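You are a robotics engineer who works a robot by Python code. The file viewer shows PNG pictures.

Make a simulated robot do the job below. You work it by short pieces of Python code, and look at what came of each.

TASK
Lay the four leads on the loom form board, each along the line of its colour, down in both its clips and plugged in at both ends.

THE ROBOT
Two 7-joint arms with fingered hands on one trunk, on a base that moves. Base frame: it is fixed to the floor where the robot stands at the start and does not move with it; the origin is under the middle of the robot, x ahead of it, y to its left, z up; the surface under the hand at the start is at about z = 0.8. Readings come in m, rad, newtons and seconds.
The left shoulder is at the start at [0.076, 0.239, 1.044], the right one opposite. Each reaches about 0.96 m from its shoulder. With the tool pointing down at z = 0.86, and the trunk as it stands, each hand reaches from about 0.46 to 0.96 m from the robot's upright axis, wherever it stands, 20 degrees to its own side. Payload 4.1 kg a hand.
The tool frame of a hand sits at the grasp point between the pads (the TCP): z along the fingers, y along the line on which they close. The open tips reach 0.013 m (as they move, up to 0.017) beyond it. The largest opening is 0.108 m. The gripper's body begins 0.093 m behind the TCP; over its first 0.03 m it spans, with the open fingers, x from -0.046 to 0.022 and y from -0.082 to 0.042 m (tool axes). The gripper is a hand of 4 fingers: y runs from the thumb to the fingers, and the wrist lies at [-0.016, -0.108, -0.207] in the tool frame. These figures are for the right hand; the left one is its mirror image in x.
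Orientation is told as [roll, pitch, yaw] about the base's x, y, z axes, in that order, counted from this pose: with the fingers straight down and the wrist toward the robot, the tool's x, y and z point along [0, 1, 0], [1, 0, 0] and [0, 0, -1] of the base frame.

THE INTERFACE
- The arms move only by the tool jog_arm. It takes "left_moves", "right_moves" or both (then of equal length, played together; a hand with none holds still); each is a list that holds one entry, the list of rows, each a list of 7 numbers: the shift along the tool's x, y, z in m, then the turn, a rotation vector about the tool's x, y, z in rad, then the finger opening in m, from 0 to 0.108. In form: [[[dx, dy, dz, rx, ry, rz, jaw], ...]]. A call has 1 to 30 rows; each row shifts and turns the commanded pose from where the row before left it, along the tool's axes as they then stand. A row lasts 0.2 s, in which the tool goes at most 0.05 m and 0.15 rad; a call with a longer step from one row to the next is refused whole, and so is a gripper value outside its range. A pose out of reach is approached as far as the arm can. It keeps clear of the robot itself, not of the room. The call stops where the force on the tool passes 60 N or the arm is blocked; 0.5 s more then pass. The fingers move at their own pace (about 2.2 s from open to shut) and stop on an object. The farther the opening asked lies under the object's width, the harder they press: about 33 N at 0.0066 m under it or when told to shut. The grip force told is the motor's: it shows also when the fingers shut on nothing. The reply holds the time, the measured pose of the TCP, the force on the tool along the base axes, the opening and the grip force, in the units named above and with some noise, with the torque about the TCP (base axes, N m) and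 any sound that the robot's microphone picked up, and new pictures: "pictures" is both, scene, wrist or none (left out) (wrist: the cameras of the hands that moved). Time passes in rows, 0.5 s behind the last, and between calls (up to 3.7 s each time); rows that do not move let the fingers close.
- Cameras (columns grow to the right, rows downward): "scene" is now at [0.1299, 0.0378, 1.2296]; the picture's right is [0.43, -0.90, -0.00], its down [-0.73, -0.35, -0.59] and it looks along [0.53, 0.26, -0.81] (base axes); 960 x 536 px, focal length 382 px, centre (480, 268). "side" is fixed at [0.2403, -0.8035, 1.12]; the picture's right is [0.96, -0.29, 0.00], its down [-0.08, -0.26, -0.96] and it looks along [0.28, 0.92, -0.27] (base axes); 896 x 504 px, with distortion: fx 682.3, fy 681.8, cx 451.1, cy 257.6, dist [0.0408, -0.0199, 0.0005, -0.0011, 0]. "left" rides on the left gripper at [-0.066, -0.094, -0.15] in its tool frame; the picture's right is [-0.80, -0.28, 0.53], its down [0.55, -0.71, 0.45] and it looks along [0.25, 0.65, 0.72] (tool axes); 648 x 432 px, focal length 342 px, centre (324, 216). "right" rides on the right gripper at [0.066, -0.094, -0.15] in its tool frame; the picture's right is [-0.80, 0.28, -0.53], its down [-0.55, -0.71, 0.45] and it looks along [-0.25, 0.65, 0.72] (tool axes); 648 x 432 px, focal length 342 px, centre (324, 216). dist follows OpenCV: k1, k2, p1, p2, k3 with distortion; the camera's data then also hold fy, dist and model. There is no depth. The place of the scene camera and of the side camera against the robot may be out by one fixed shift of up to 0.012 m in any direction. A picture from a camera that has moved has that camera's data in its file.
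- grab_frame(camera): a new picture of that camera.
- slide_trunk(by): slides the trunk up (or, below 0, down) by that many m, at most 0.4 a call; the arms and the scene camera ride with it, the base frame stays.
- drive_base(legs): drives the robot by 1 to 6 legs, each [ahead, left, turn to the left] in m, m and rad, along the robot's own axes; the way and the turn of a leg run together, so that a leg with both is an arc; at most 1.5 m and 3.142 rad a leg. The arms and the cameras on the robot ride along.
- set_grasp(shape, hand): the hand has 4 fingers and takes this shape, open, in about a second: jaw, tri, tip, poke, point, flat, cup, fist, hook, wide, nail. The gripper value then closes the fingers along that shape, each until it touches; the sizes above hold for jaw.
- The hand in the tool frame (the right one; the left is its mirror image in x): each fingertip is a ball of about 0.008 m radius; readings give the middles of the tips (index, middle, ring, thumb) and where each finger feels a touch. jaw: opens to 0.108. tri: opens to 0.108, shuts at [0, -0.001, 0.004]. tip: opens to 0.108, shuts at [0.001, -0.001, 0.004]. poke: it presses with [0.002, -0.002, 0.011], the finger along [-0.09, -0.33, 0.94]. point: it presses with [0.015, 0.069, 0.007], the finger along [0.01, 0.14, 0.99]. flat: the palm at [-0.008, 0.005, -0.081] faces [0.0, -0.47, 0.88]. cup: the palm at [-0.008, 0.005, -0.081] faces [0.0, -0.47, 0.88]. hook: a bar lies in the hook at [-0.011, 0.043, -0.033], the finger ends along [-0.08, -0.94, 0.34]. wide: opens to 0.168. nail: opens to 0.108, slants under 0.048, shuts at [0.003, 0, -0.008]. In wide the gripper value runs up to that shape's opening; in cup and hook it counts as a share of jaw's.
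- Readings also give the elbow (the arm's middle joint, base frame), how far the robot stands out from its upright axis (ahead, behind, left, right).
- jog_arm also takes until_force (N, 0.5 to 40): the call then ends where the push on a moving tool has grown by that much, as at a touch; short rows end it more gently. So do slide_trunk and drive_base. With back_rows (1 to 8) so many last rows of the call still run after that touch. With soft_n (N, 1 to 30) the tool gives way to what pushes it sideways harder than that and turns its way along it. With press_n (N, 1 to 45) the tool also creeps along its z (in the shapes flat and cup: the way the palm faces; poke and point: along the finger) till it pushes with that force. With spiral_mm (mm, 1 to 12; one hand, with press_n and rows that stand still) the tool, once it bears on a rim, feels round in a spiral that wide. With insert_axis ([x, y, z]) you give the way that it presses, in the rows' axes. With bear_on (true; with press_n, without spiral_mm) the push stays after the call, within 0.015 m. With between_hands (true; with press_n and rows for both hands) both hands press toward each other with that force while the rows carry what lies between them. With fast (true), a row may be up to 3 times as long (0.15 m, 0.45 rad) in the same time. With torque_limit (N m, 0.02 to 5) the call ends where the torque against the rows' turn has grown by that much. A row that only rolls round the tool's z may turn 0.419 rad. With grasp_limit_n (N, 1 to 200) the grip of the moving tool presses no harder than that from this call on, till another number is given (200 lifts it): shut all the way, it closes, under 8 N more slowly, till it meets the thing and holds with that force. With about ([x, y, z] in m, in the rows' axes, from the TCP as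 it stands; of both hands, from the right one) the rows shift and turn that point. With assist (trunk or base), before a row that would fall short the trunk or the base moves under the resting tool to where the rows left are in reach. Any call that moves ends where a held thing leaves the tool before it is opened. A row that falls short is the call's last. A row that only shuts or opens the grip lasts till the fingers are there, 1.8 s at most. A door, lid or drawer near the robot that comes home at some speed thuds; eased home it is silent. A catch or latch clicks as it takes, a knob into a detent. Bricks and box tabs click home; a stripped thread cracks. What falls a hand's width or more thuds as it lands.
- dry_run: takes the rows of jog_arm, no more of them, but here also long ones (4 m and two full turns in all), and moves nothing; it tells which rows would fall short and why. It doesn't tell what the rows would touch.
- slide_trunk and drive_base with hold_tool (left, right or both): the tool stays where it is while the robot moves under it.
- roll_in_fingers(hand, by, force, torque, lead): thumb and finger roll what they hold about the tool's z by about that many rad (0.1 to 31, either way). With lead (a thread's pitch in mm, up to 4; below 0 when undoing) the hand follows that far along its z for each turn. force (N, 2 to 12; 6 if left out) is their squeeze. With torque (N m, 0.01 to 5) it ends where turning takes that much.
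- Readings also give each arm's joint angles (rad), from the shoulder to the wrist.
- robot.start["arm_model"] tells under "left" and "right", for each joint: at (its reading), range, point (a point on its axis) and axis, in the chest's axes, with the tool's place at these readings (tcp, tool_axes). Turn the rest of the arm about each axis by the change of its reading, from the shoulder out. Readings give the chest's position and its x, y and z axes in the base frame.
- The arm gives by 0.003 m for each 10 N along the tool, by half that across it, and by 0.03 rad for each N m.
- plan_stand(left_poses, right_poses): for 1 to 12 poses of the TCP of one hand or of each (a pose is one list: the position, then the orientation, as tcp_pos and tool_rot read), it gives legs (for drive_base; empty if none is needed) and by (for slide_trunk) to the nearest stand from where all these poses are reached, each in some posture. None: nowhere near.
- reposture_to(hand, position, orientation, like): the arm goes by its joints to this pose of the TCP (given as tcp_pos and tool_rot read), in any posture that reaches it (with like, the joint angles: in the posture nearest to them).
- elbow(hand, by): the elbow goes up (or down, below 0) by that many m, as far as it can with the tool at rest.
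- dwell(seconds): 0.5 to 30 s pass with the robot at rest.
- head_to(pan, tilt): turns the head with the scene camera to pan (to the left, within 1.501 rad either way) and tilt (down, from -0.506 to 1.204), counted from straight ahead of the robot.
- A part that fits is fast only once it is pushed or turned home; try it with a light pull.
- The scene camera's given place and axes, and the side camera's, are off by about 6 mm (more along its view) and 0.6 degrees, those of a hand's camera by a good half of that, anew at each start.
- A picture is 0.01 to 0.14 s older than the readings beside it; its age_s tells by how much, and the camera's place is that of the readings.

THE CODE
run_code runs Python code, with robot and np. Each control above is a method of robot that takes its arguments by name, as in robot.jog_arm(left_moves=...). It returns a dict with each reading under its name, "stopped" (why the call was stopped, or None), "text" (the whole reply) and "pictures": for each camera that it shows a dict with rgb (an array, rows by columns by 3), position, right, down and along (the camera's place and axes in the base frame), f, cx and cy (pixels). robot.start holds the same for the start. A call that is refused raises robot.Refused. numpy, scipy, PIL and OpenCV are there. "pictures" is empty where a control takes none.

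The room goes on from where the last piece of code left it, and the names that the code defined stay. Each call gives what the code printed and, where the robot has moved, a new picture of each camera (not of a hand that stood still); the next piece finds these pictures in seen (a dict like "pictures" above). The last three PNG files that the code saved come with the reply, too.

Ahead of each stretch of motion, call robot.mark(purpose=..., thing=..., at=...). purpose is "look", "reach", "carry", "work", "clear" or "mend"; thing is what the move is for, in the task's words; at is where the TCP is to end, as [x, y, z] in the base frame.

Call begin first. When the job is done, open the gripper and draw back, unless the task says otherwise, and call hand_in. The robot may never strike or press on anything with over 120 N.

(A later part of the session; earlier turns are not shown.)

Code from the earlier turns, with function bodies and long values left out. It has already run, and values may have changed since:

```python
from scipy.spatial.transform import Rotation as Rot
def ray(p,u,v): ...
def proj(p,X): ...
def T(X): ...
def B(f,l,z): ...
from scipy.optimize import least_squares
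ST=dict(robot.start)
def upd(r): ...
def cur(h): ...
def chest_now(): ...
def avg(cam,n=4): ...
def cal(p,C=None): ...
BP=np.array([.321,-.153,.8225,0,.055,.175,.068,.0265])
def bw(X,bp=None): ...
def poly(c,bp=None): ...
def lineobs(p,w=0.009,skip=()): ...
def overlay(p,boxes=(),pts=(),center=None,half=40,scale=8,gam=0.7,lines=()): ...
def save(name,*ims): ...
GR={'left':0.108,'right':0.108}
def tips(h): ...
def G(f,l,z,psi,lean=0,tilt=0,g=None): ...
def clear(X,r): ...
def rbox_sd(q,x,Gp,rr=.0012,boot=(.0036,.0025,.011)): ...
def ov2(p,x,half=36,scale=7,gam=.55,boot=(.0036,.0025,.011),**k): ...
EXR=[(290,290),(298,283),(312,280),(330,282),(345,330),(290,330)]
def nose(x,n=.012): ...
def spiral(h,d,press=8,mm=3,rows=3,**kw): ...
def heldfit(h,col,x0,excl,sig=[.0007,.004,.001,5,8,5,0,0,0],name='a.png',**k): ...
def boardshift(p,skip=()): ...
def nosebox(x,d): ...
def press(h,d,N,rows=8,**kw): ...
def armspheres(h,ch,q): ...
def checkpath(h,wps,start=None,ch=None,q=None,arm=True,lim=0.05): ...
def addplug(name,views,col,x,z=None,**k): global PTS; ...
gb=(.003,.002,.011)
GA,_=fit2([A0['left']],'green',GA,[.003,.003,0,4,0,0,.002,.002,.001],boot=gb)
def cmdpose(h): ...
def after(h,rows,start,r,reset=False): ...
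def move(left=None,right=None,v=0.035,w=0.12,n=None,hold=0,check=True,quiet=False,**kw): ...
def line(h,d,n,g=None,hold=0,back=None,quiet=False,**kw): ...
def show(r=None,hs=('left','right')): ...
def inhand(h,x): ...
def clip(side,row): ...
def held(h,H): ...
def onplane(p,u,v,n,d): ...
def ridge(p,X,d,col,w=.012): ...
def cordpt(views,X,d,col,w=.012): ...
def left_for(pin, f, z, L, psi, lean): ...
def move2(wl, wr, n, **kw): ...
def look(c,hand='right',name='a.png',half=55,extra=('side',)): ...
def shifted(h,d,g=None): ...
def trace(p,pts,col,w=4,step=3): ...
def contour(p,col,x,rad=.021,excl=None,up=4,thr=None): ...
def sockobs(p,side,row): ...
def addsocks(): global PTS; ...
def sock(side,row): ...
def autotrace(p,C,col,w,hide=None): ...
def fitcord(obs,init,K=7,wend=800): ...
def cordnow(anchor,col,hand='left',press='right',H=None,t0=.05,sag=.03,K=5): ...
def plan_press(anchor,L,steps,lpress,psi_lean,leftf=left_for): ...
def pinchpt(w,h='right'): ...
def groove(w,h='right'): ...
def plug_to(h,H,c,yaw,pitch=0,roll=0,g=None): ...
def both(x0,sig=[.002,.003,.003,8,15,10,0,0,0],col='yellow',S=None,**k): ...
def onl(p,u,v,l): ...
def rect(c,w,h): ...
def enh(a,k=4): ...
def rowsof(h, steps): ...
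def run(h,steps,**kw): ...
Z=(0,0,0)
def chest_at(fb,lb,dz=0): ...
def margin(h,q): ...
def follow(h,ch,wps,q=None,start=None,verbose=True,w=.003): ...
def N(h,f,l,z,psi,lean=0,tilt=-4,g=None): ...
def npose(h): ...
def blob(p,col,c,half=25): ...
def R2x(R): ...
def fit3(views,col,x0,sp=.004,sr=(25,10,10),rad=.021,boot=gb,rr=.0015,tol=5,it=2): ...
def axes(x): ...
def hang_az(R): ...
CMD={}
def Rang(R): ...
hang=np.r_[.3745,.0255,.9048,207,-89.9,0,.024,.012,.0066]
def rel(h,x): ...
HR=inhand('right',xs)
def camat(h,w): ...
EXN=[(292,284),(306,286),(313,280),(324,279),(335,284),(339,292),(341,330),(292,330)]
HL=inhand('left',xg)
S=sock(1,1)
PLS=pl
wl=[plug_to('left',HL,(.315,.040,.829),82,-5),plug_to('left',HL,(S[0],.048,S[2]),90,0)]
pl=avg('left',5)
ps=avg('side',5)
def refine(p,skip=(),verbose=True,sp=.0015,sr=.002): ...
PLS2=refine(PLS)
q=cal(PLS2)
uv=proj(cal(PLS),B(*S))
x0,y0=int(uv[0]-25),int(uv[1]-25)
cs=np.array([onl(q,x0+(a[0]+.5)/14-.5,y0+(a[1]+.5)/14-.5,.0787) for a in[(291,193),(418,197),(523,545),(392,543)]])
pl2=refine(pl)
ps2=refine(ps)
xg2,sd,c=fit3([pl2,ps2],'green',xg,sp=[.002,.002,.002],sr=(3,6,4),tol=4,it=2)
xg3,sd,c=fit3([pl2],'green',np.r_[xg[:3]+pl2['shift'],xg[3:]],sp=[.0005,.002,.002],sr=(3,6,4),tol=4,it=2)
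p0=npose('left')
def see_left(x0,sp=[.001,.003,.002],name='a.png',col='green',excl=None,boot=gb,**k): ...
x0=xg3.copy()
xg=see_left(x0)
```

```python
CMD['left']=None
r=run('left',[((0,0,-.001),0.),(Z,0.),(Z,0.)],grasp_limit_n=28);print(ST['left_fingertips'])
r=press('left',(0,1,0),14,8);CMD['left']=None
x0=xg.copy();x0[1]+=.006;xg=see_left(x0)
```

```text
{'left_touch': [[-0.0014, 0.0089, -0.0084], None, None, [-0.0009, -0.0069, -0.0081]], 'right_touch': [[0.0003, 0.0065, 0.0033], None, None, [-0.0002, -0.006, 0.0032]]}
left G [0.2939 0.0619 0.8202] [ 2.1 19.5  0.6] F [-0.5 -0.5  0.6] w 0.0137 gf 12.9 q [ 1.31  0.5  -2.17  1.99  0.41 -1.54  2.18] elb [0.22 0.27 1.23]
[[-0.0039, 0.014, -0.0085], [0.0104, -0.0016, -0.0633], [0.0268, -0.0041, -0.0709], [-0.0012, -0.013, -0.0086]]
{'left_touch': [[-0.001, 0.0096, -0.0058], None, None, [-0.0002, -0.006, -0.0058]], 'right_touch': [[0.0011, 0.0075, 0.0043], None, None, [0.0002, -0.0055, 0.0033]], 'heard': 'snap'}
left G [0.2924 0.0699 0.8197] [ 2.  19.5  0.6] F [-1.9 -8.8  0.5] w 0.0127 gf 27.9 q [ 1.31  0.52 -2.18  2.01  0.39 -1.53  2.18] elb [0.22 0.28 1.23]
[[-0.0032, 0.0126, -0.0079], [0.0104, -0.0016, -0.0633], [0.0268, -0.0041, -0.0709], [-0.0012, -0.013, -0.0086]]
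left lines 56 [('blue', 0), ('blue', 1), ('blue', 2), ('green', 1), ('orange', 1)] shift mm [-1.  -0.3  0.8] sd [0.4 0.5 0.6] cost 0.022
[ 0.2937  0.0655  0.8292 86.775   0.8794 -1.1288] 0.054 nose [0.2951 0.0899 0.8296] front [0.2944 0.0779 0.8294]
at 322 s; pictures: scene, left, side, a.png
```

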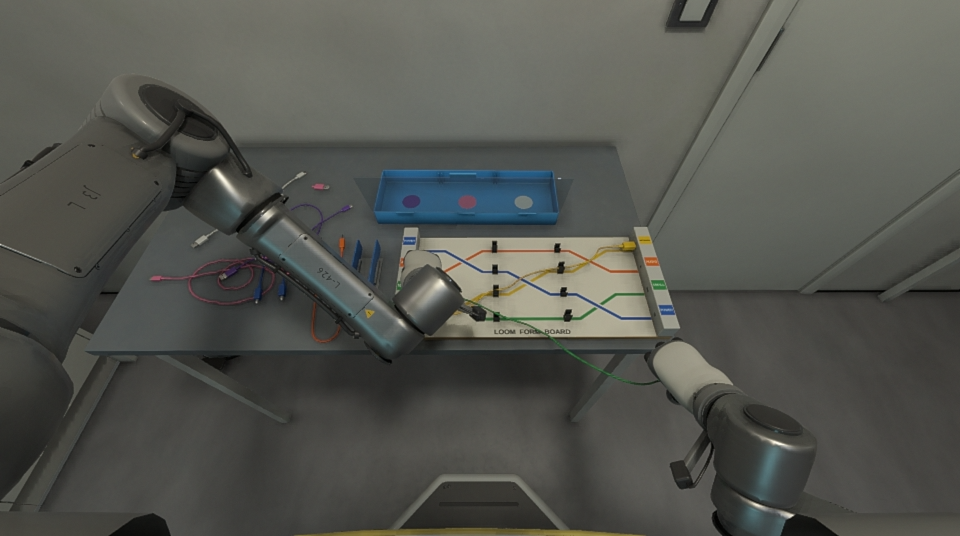

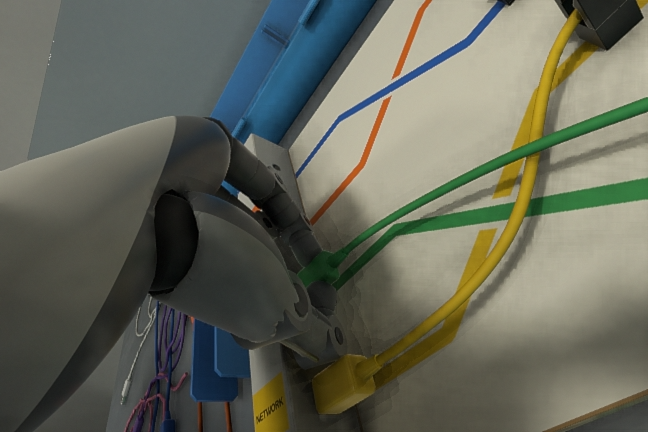

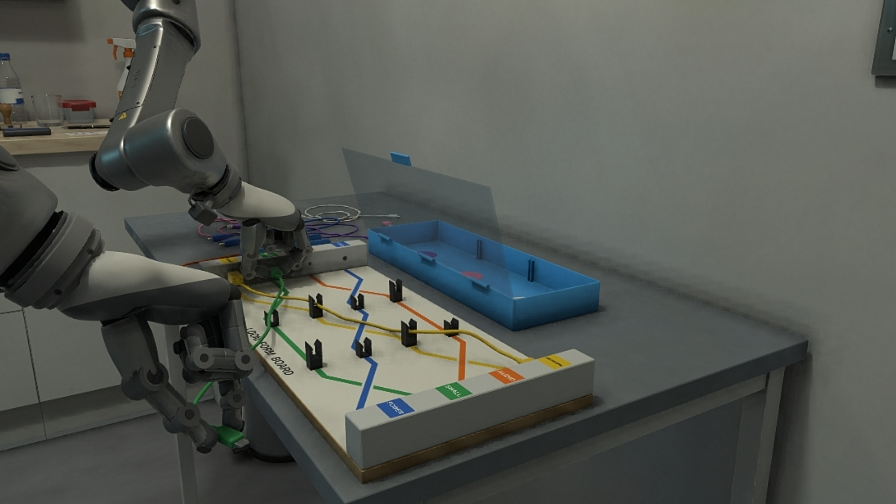

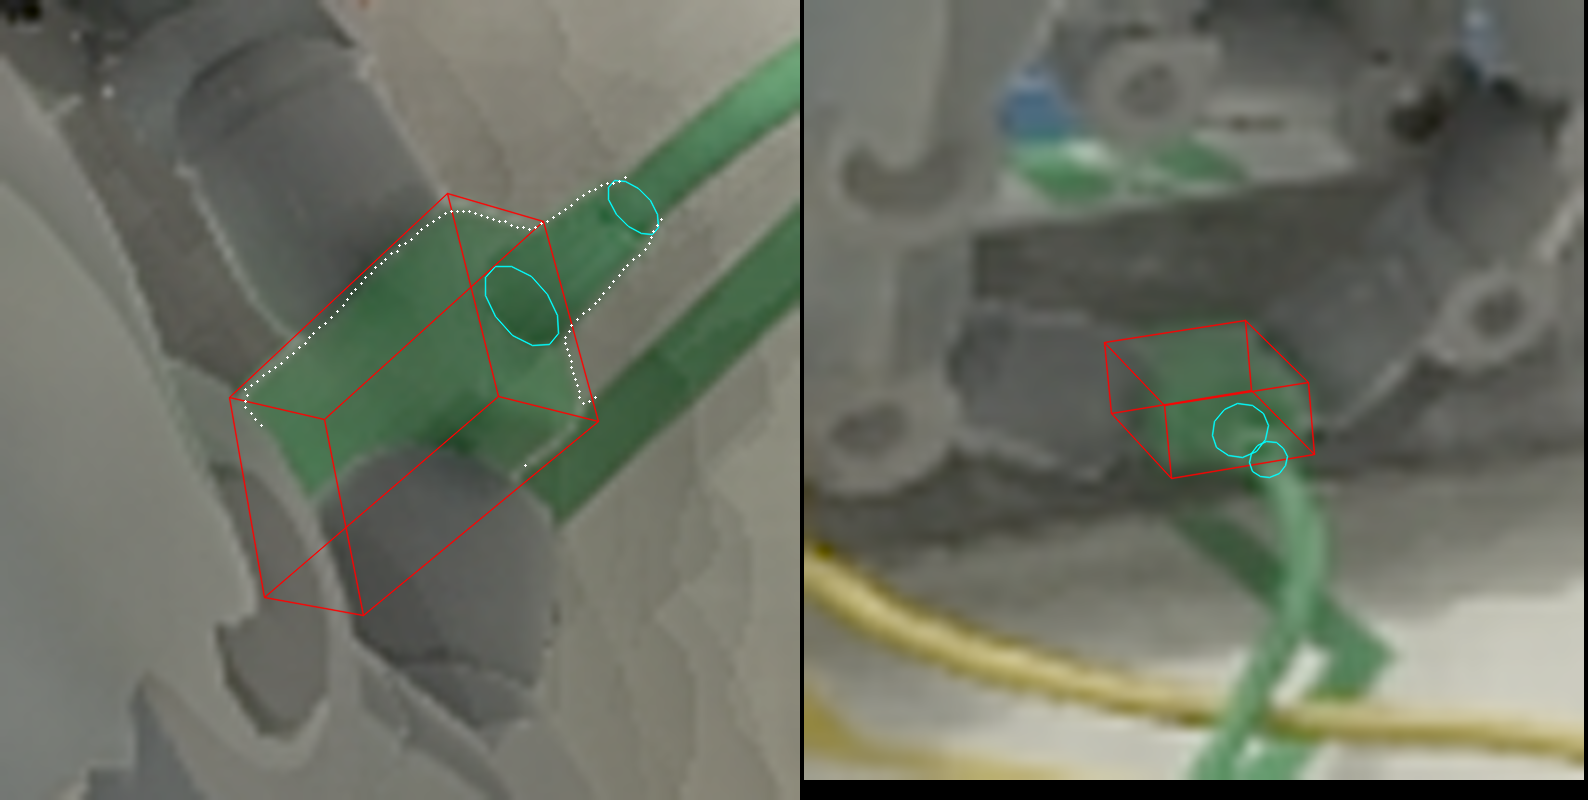

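```python
robot.mark(purpose='work',thing='green lead, light pull on the wide plug',at=[float(v) for v in cur('left')[0]])
r=line('left',(0.0006,-0.0086,0),4,hold=2)
xg=see_left(xg)
pr=avg('right',5);ps=avg('side',5);pr['excl']=EXR
x0=np.r_[held('right',HR)[0],R2x(cur('right')[1]@HR[1]),hang[6:]];print(x0[:6])
xs,sd,c=fit3([pr,ps],'green',x0,sp=.002,sr=(5,8,5),rr=.002,tol=4);print(xs[:6],sd,c);rel('right',xs);tp=tips('right')
save('b.png',ov2(pr,xs,half=50,scale=7,boot=gb,pts=[tp[0],tp[3]]),ov2(ps,xs,half=45,scale=9,boot=gb,pts=[tp[0],tp[3]]))
```

```text
{'left_touch': [[-0.0012, 0.0078, -0.0072], None, None, [0.0002, -0.0086, -0.0069]], 'right_touch': [[0.0006, 0.0065, 0.004], None, None, [-0.0002, -0.006, 0.0029]]}
left G [0.2939 0.068  0.8204] [ 2.1 19.5  0.5] F [-3.   8.1  1.3] w 0.0112 gf 27.6 q [ 1.3   0.52 -2.17  2.    0.4  -1.53  2.17] elb [0.22 0.27 1.23]
left lines 56 [('blue', 0), ('blue', 1), ('blue', 2), ('green', 1), ('orange', 1), ('yellow', 2)] shift mm [ 0.7 -0.7  0.5] sd [0.4 0.5 0.5] cost 0.024
[ 0.2935  0.0641  0.8296 88.8411  2.1479 -2.8293] 0.051 nose [0.294  0.0885 0.8305] front [0.2938 0.0765 0.83  ]
[  0.114   -0.3682   0.8464 -66.8076   0.6076  -0.7457]
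[  0.1164  -0.3685   0.8482 -69.7046   5.2491   4.4962] [0.0003 0.0004 0.0003 3.629  1.5653 2.0601] 0.13466023288999684
plug centre from the tips (nose, side, up) mm [ 6.3  2.6 -1.7] tip line in plug axes [-0.08  0.99 -0.07]
at 324 s; pictures: scene, side, a.png, b.png
```

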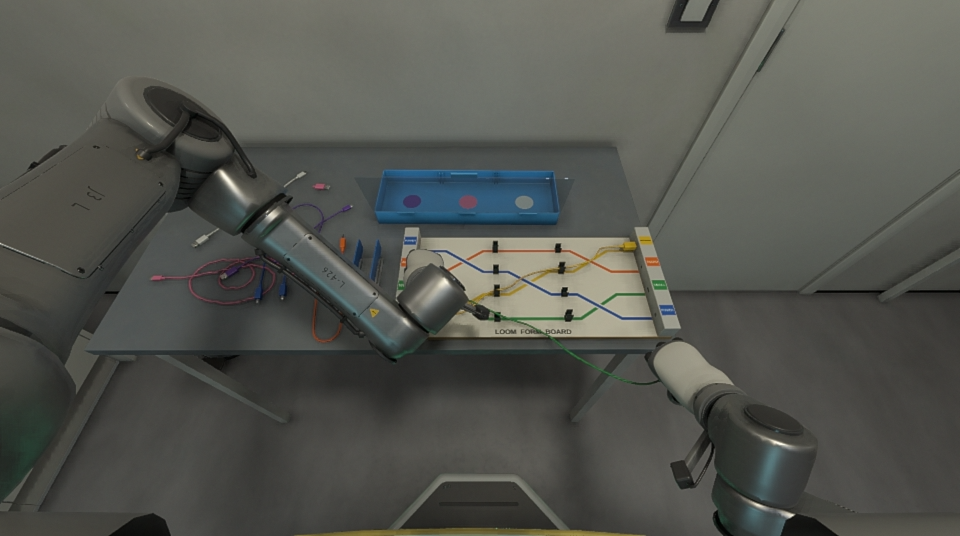

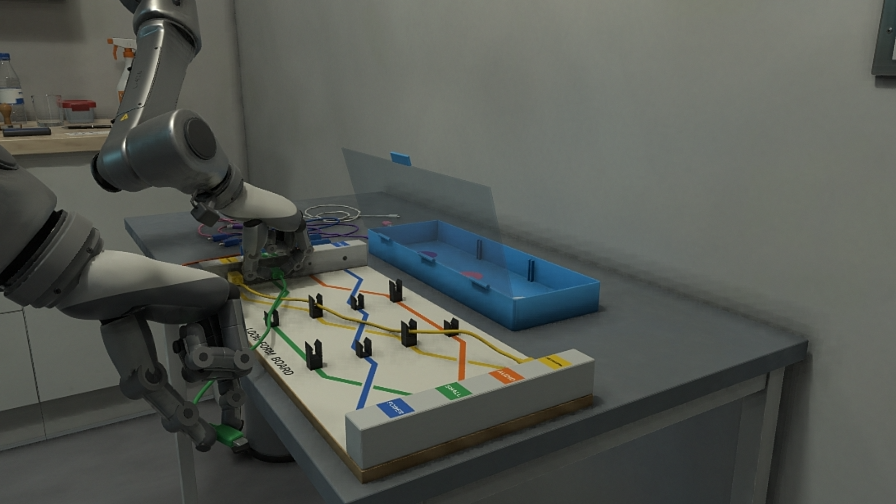

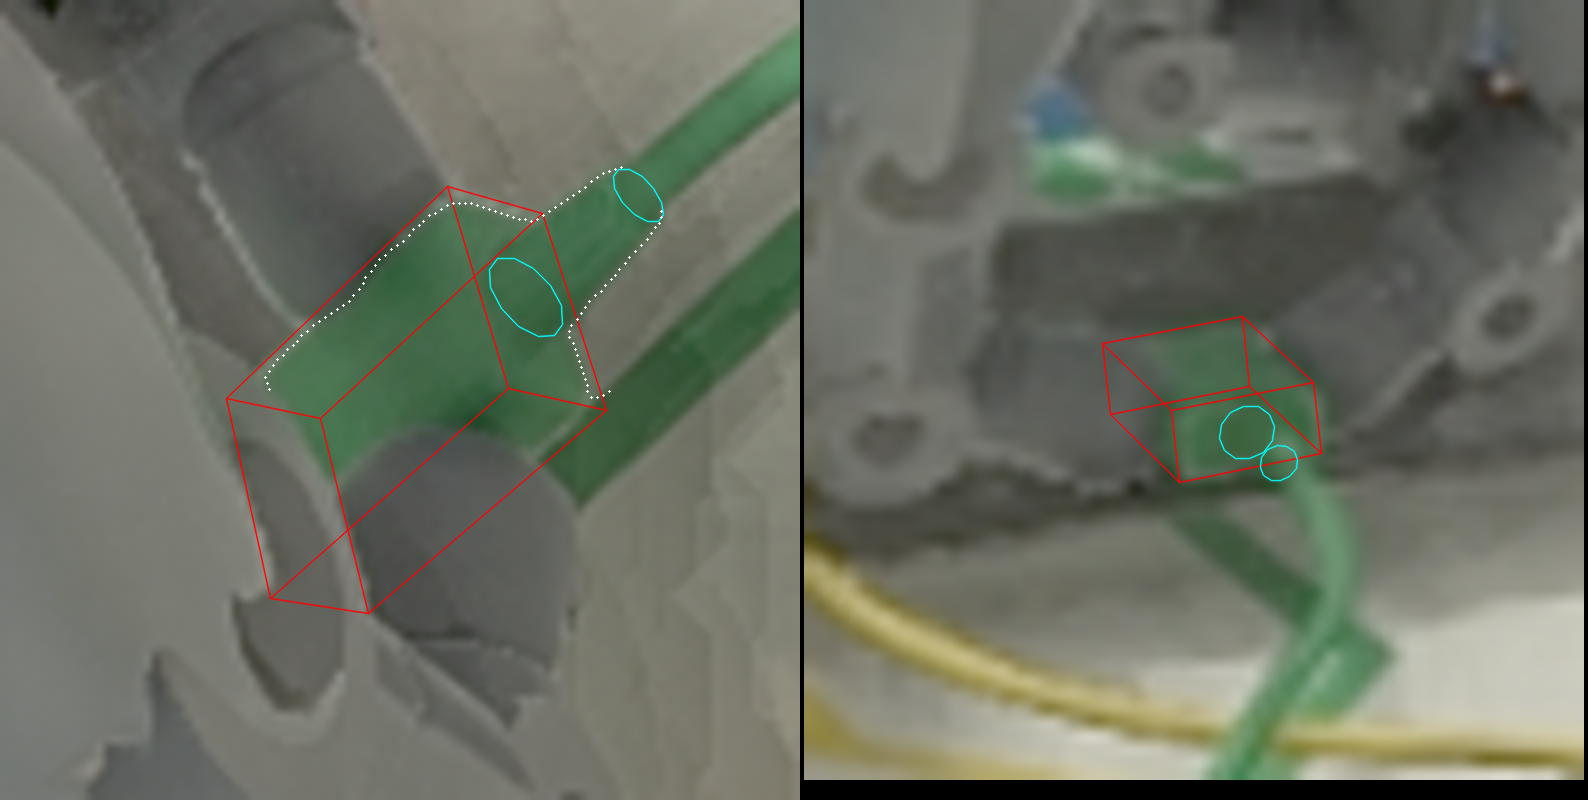

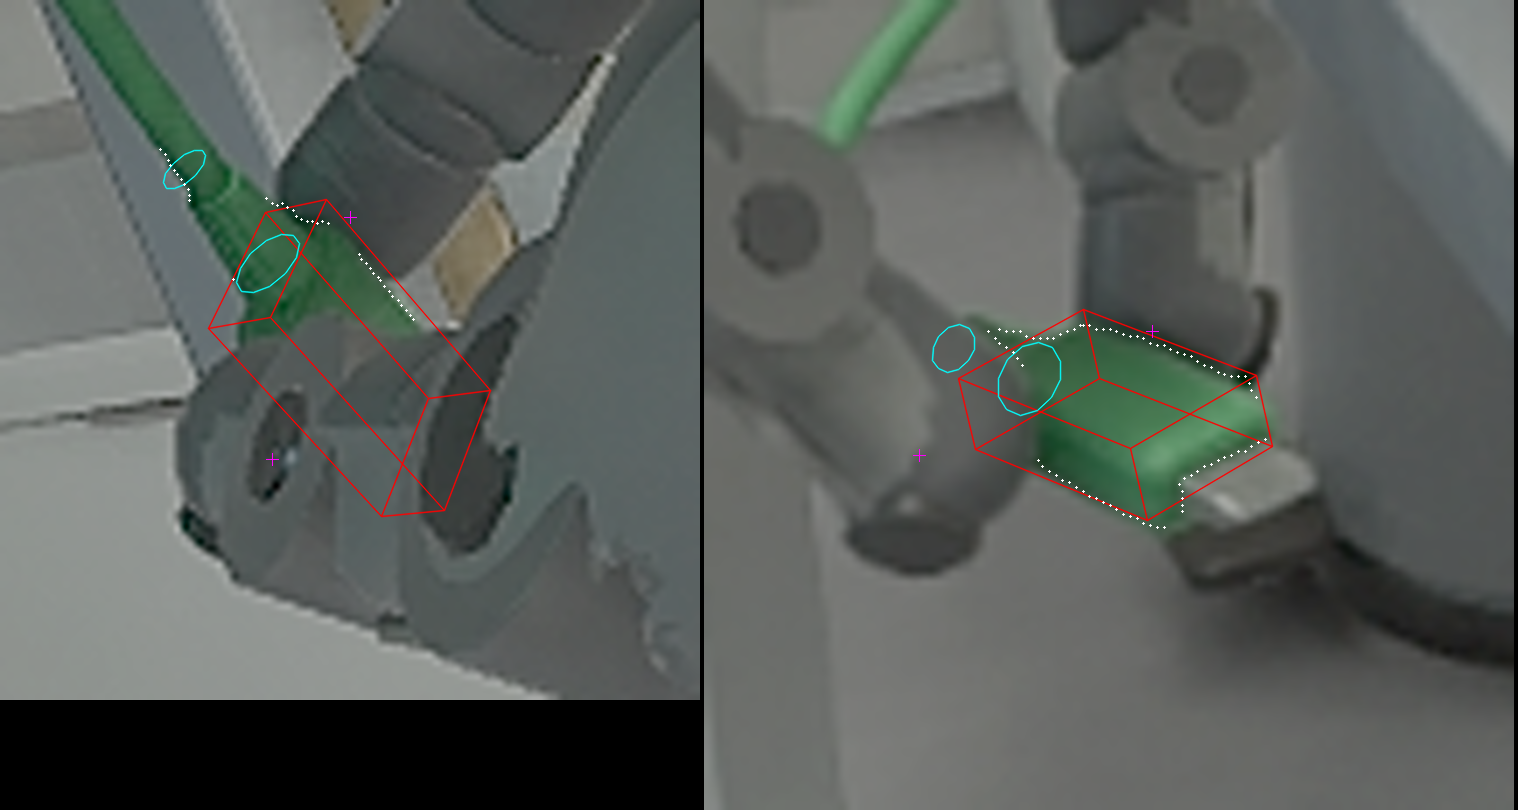

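```python
r=line('left',(0.001,0.0088,0),4,hold=2)
xg=see_left(xg)
F=T(r['left_mean force']);print(F)
r=line('left',(0,float(F[1])/1950,0),2,hold=2)
xg=see_left(xg,name='b.png')
```

```text
{'left_touch': [[-0.0006, 0.0091, -0.0064], None, None, [0.0008, -0.0078, -0.006]], 'right_touch': [[0.0011, 0.0066, 0.0041], None, None, [0.0, -0.0059, 0.0032]]}
left G [0.2947 0.0701 0.8214] [ 1.8 19.3  0.4] F [-4.1 -9.9 -0.9] w 0.0118 gf 27.7 q [ 1.3   0.53 -2.17  2.    0.38 -1.52  2.17] elb [0.22 0.28 1.23]
left lines 57 [('blue', 0), ('blue', 1), ('blue', 2), ('green', 0), ('green', 1), ('orange', 1)] shift mm [-0.1 -0.4  0.6] sd [0.4 0.5 0.5] cost 0.024
[ 0.2935  0.0649  0.8306 89.1875  0.1099 -3.1447] 0.063 nose [0.2938 0.0893 0.8306] front [0.2936 0.0773 0.8306]
[-4.096  -9.8507 -0.86  ]
{'left_touch': [[-0.0008, 0.0081, -0.007], None, None, [0.001, -0.0082, -0.0063]], 'right_touch': [[0.0004, 0.0076, 0.0045], None, None, [0.0001, -0.0061, 0.0027]]}
left G [0.2948 0.0702 0.821 ] [ 1.9 19.5  0.6] F [-3.7 -0.2  2.3] w 0.0118 gf 28.1 q [ 1.3   0.52 -2.17  2.    0.39 -1.53  2.16] elb [0.22 0.28 1.23]
left lines 57 [('blue', 0), ('blue', 1), ('blue', 2), ('green', 0), ('green', 1), ('orange', 1)] shift mm [-0.4  0.5 -0. ] sd [0.4 0.5 0.5] cost 0.016
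[ 0.2931  0.0646  0.8305 89.5721  0.7437 -3.616 ] 0.05 nose [0.2933 0.089  0.8308] front [0.2932 0.077  0.8307]
at 327 s; pictures: scene, side, a.png, b.png
```

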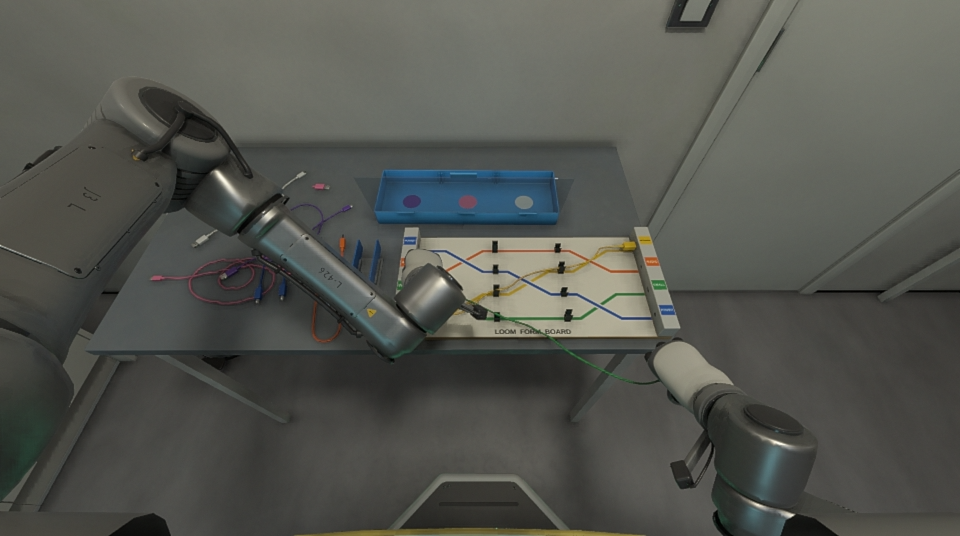

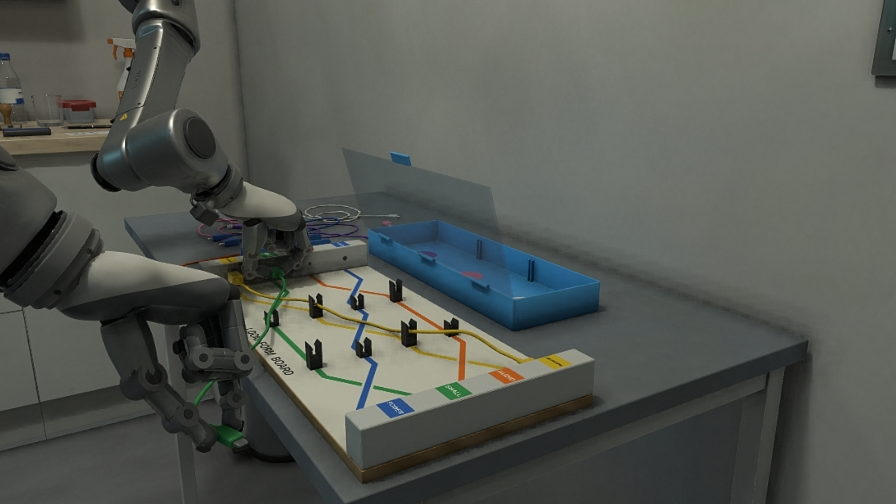

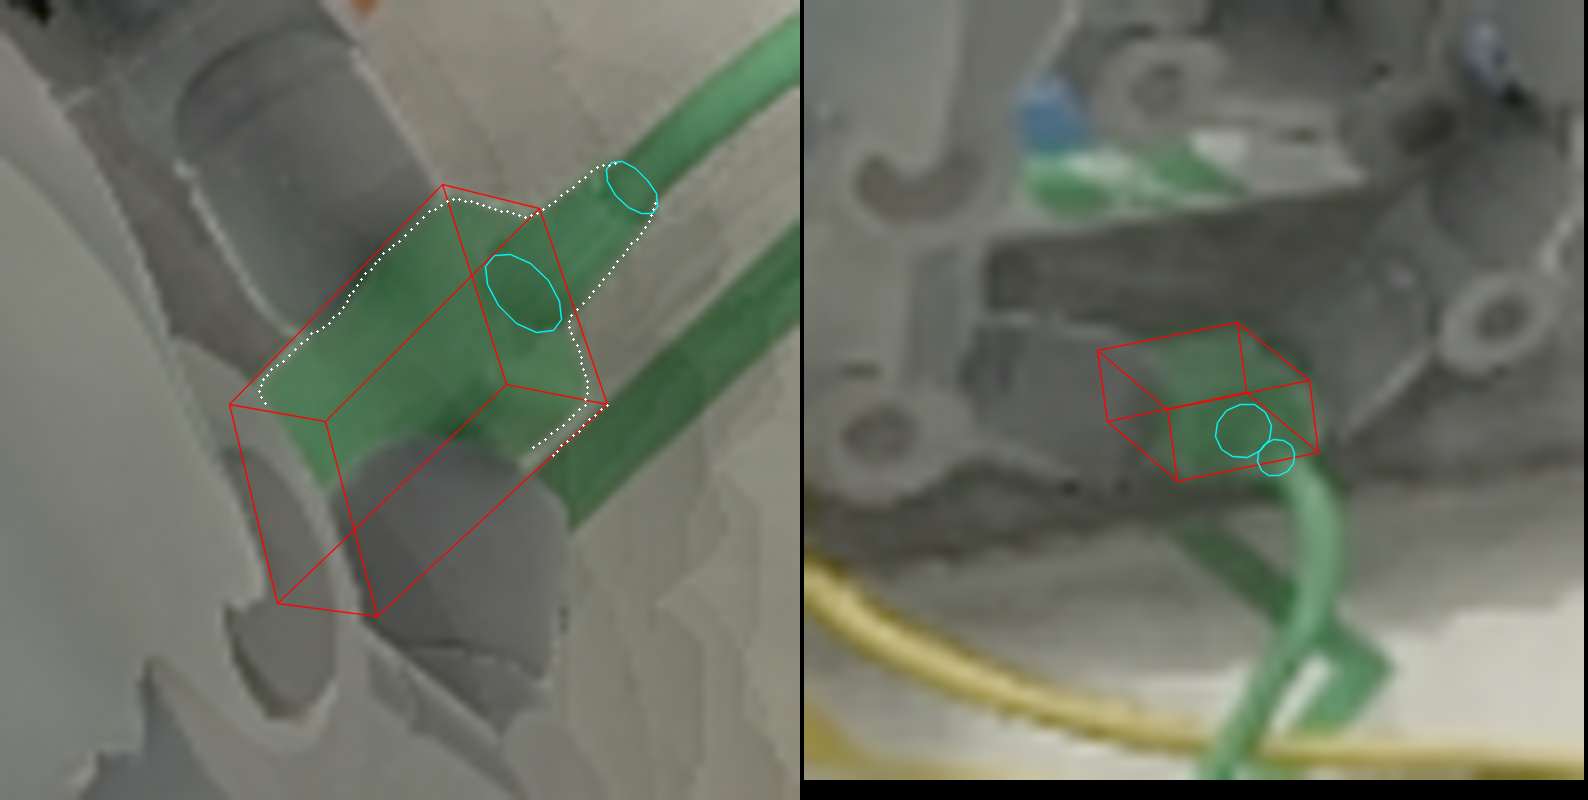

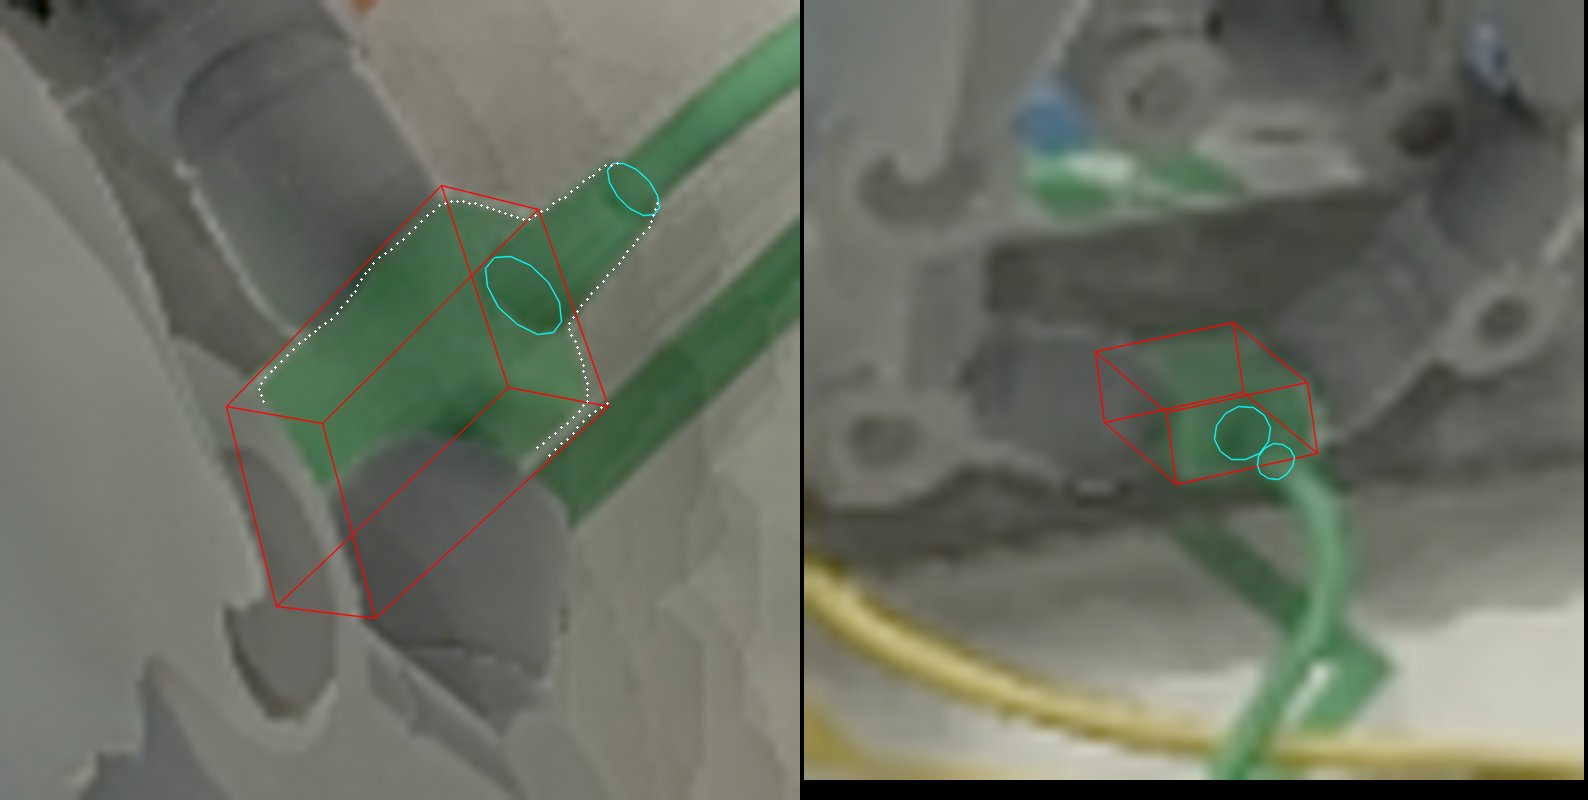

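```python
robot.mark(purpose='clear',thing='green lead, wide plug',at=[float(v) for v in B(.29,.04,.87)])
r=run('left',[((-.0015,0,.001),.019),(Z,.019),(Z,.019)]);CMD['left']=None
C=clip(1,0);print(C)
wl=[N('left',.294,.055,.858,0,17,0,.022),G(.275,.0,.89,-40,8,0,.04),G(C[0]+.004,C[1]+.008,.885,-106,0,-4,.06)]
follow('left',chest_now(),wl+[G(C[0],C[1],.823,-106,0,-4)])
robot.mark(purpose='reach',thing='green cord at its left clip',at=[float(v) for v in B(C[0],C[1],.84)])
r=move(left=wl,grasp_limit_n=200)
r=upd(robot.set_grasp(shape='tip',hand='left'));GR['left']=ST['left_gripper_width'];CMD['left']=None
v=look(C,'left')
```

```text
{'left_touch': [None, None, None, [0.0024, -0.0484, -0.0163]], 'right_touch': [[0.0006, 0.0062, 0.0041], None, None, [-0.0001, -0.0057, 0.0026]]}
left G [0.2962 0.0695 0.8198] [ 2.  19.5  0.4] F [ 0.8 -0.   1.4] w 0.0176 gf 0.1 q [ 1.3   0.52 -2.17  2.    0.39 -1.53  2.16] elb [0.22 0.28 1.23]
[ 0.2399 -0.0854  0.8122]
[0.295 0.059 0.851] err 0.0000 marg 0.42 q [ 1.34  0.57 -2.15  2.06  0.38 -1.5   2.15] elb [0.22 0.28 1.25] {'Lblk': 0.012}
[ 0.274 -0.     0.894] err 0.0000 marg 0.33 q [ 1.45  0.73 -2.23  2.13 -0.06 -0.93  1.89] elb [0.21 0.33 1.31] {'Lblk': 0.023}
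[ 0.244 -0.077  0.889] err 0.0000 marg 0.32 q [ 1.53  0.58 -2.19  1.69 -0.27  0.25  1.42] elb [0.24 0.27 1.32] {}
[ 0.24  -0.085  0.827] err 0.0000 marg 0.38 q [ 1.4   0.5  -2.18  1.57 -0.28  0.24  1.37] elb [0.23 0.25 1.26] {}
{'right_touch': [[0.0005, 0.0075, 0.0047], None, None, [0.0001, -0.0058, 0.0033]]}
left G [ 0.2433 -0.0771  0.8848] [-106.1    0.2   -3.9] F [-0.1  0.2  1. ] w 0.0593 gf 0.0 q [ 1.55  0.58 -2.2   1.72 -0.24  0.22  1.4 ] elb [0.24 0.27 1.32]
at 333 s; pictures: scene, left, side, a.png
```

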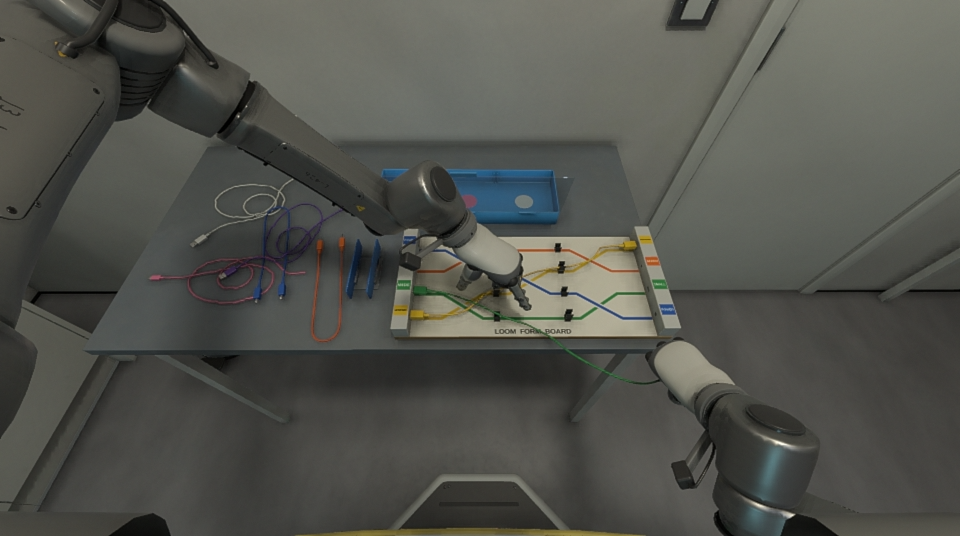

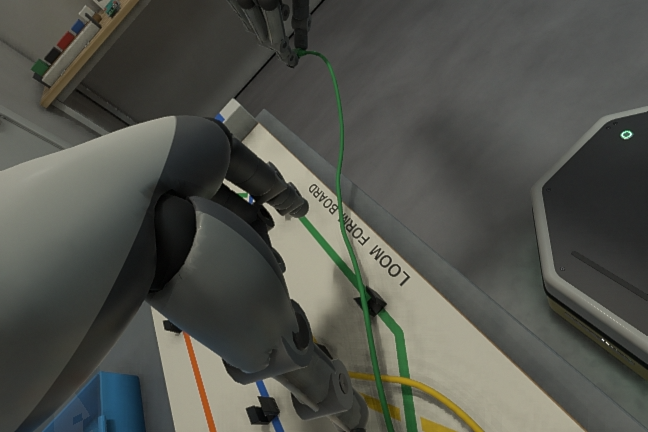

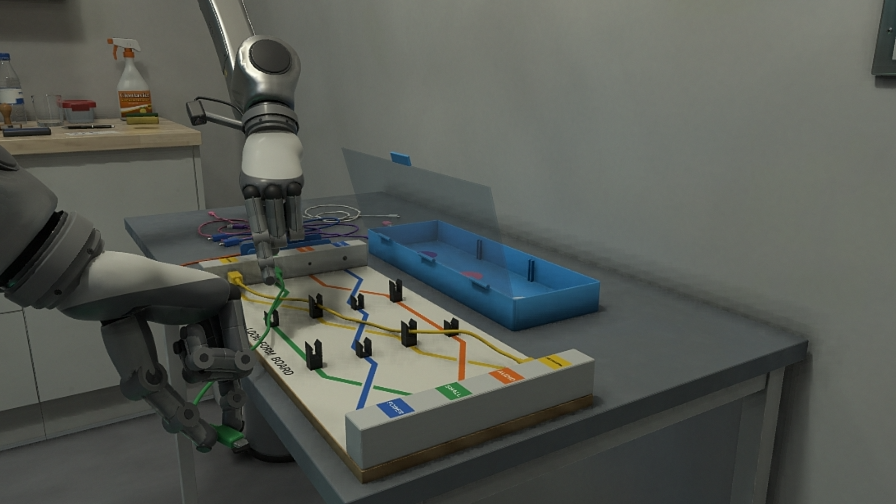

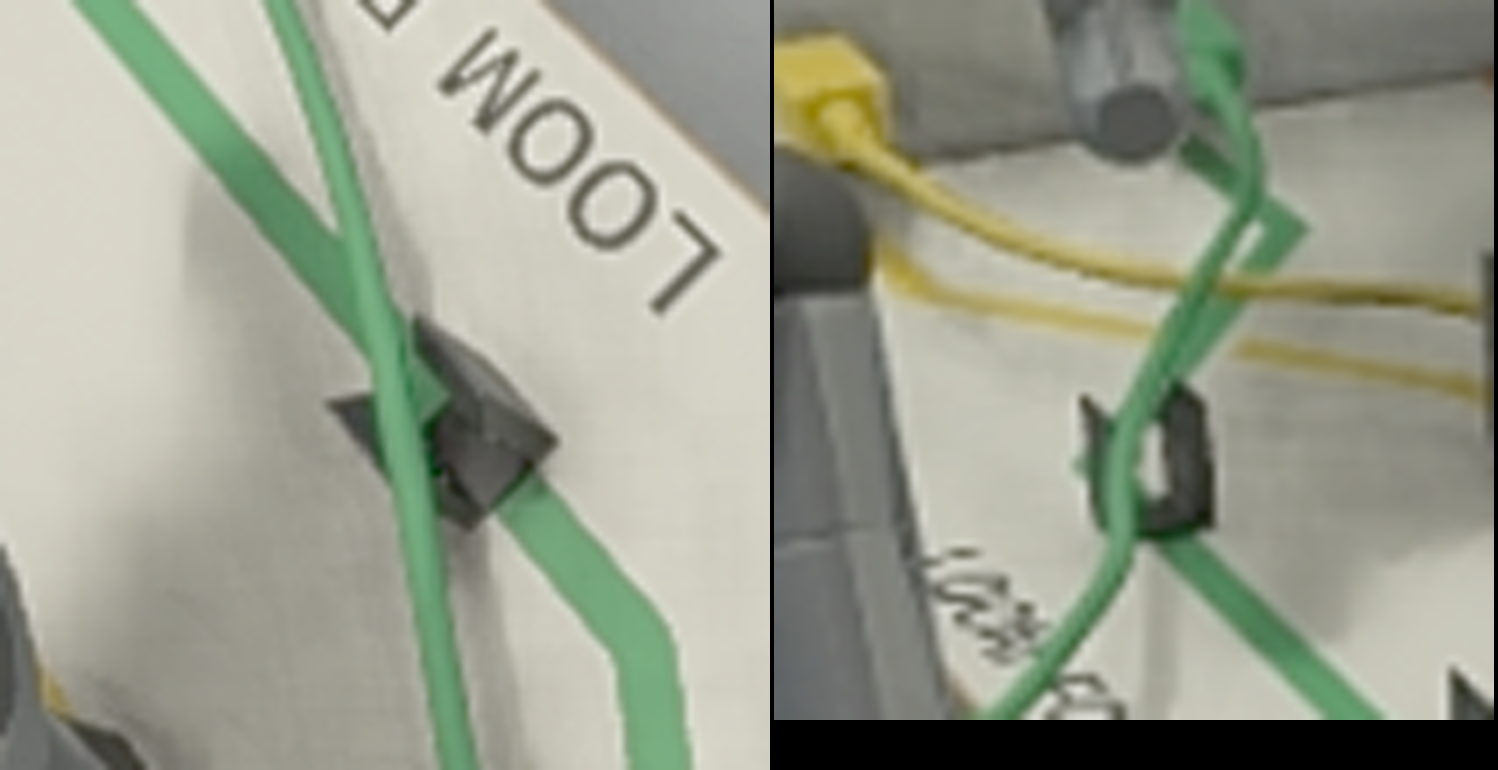

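```python
pl=refine(avg('left',4),skip=('green',));ps=avg('side',4);pc=avg('scene',4)
d0=np.array([-.42,-.91,0])
for s_ in(-.04,-.02,-.012,0,.012,.02,.04):
    X=np.array([C[0],C[1],.830])+d0*s_
    print(s_,cordpt([pl,ps],X,d0,'green',.006),cordpt([pl,pc],X,d0,'green',.006))
def clipbox(C,top): return np.array([B(C[0]+a*.006,C[1]+b*.006,z) for z in(.8122,top) for a,b in[(-1,-1),(1,-1),(1,1),(-1,1)]])
def clipline(C,top):
    b=clipbox(C,top);return [b[[0,1,2,3,0]],b[[4,5,6,7,4]]]
save('a.png',overlay(pl,center=B(*C)+[0,0,.015],half=40,scale=10,gam=.5,lines=clipline(C,.832)),overlay(ps,center=B(*C)+[0,0,.015],half=25,scale=16,gam=.55,lines=clipline(C,.832)))
print(held('right',HR),np.linalg.norm(held('right',HR)[1]-[.2944,.0427,.83]))
```

```text
left lines 18 [('orange', 3)] shift mm [-0. -0. -0.] sd [1.1 1.5 1.2] cost 0.007
-0.04 [ 0.26   -0.0505  0.8313] [ 0.2599 -0.0504  0.8315]
-0.02 [ 0.2504 -0.0681  0.8313] [ 0.2504 -0.0681  0.8313]
-0.012 [ 0.2464 -0.0751  0.8314] [ 0.2458 -0.0749  0.8328]
0 [ 0.2402 -0.0855  0.8305] [ 0.2379 -0.0845  0.8369]
0.012 [ 0.2356 -0.0966  0.8348] [ 0.257  -0.1065  0.7769]
0.02 [ 0.2317 -0.1037  0.8326] [ 0.235  -0.1052  0.8236]
0.04 [ 0.2254 -0.1228  0.8299] [ 0.2195 -0.1201  0.846 ]
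(array([ 0.1153, -0.3696,  0.8486]), array([ 0.106 , -0.348 ,  0.8484])) 0.4341463129837245
at 333 s; pictures: a.png
```

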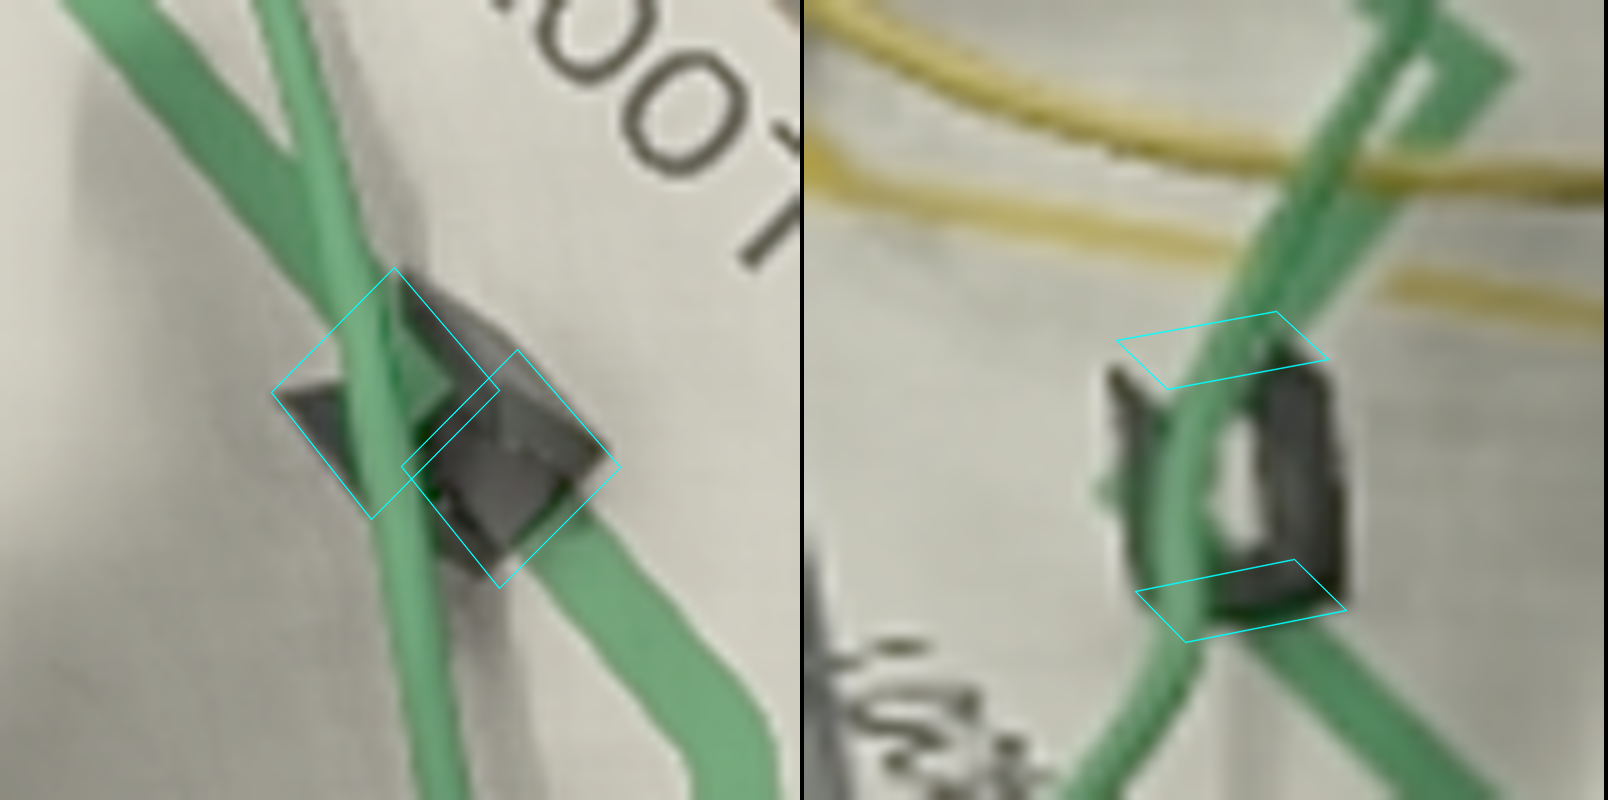

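```python
robot.mark(purpose='work',thing='green cord into its left clip',at=[float(v) for v in B(C[0],C[1],.824)])
C0=np.array([.2402,-.0852])
r=move(left=[G(C0[0]+.001,C0[1]+.002,.866,-109,0,-4,.03),G(C0[0],C0[1],.8445,-110,0,-4,.019)],hold=3)
print(T(tips('left')))
v=look(C,'left',half=50)
```

```text
{'right_touch': [[0.0014, 0.007, 0.0034], None, None, [-0.0001, -0.0063, 0.0032]]}
left G [ 0.239  -0.0839  0.8453] [-109.9   -0.1   -4.1] F [ 0.1 -0.4 -0.2] w 0.0203 gf 0.1 q [ 1.48  0.51 -2.2   1.61 -0.25  0.28  1.33] elb [0.24 0.25 1.29]
[[ 0.2328 -0.0991  0.8449]
 [ 0.2489 -0.0839  0.8994]
 [ 0.2671 -0.0862  0.9087]
 [ 0.2461 -0.0662  0.846 ]]
at 337 s; pictures: scene, left, side, a.png
```

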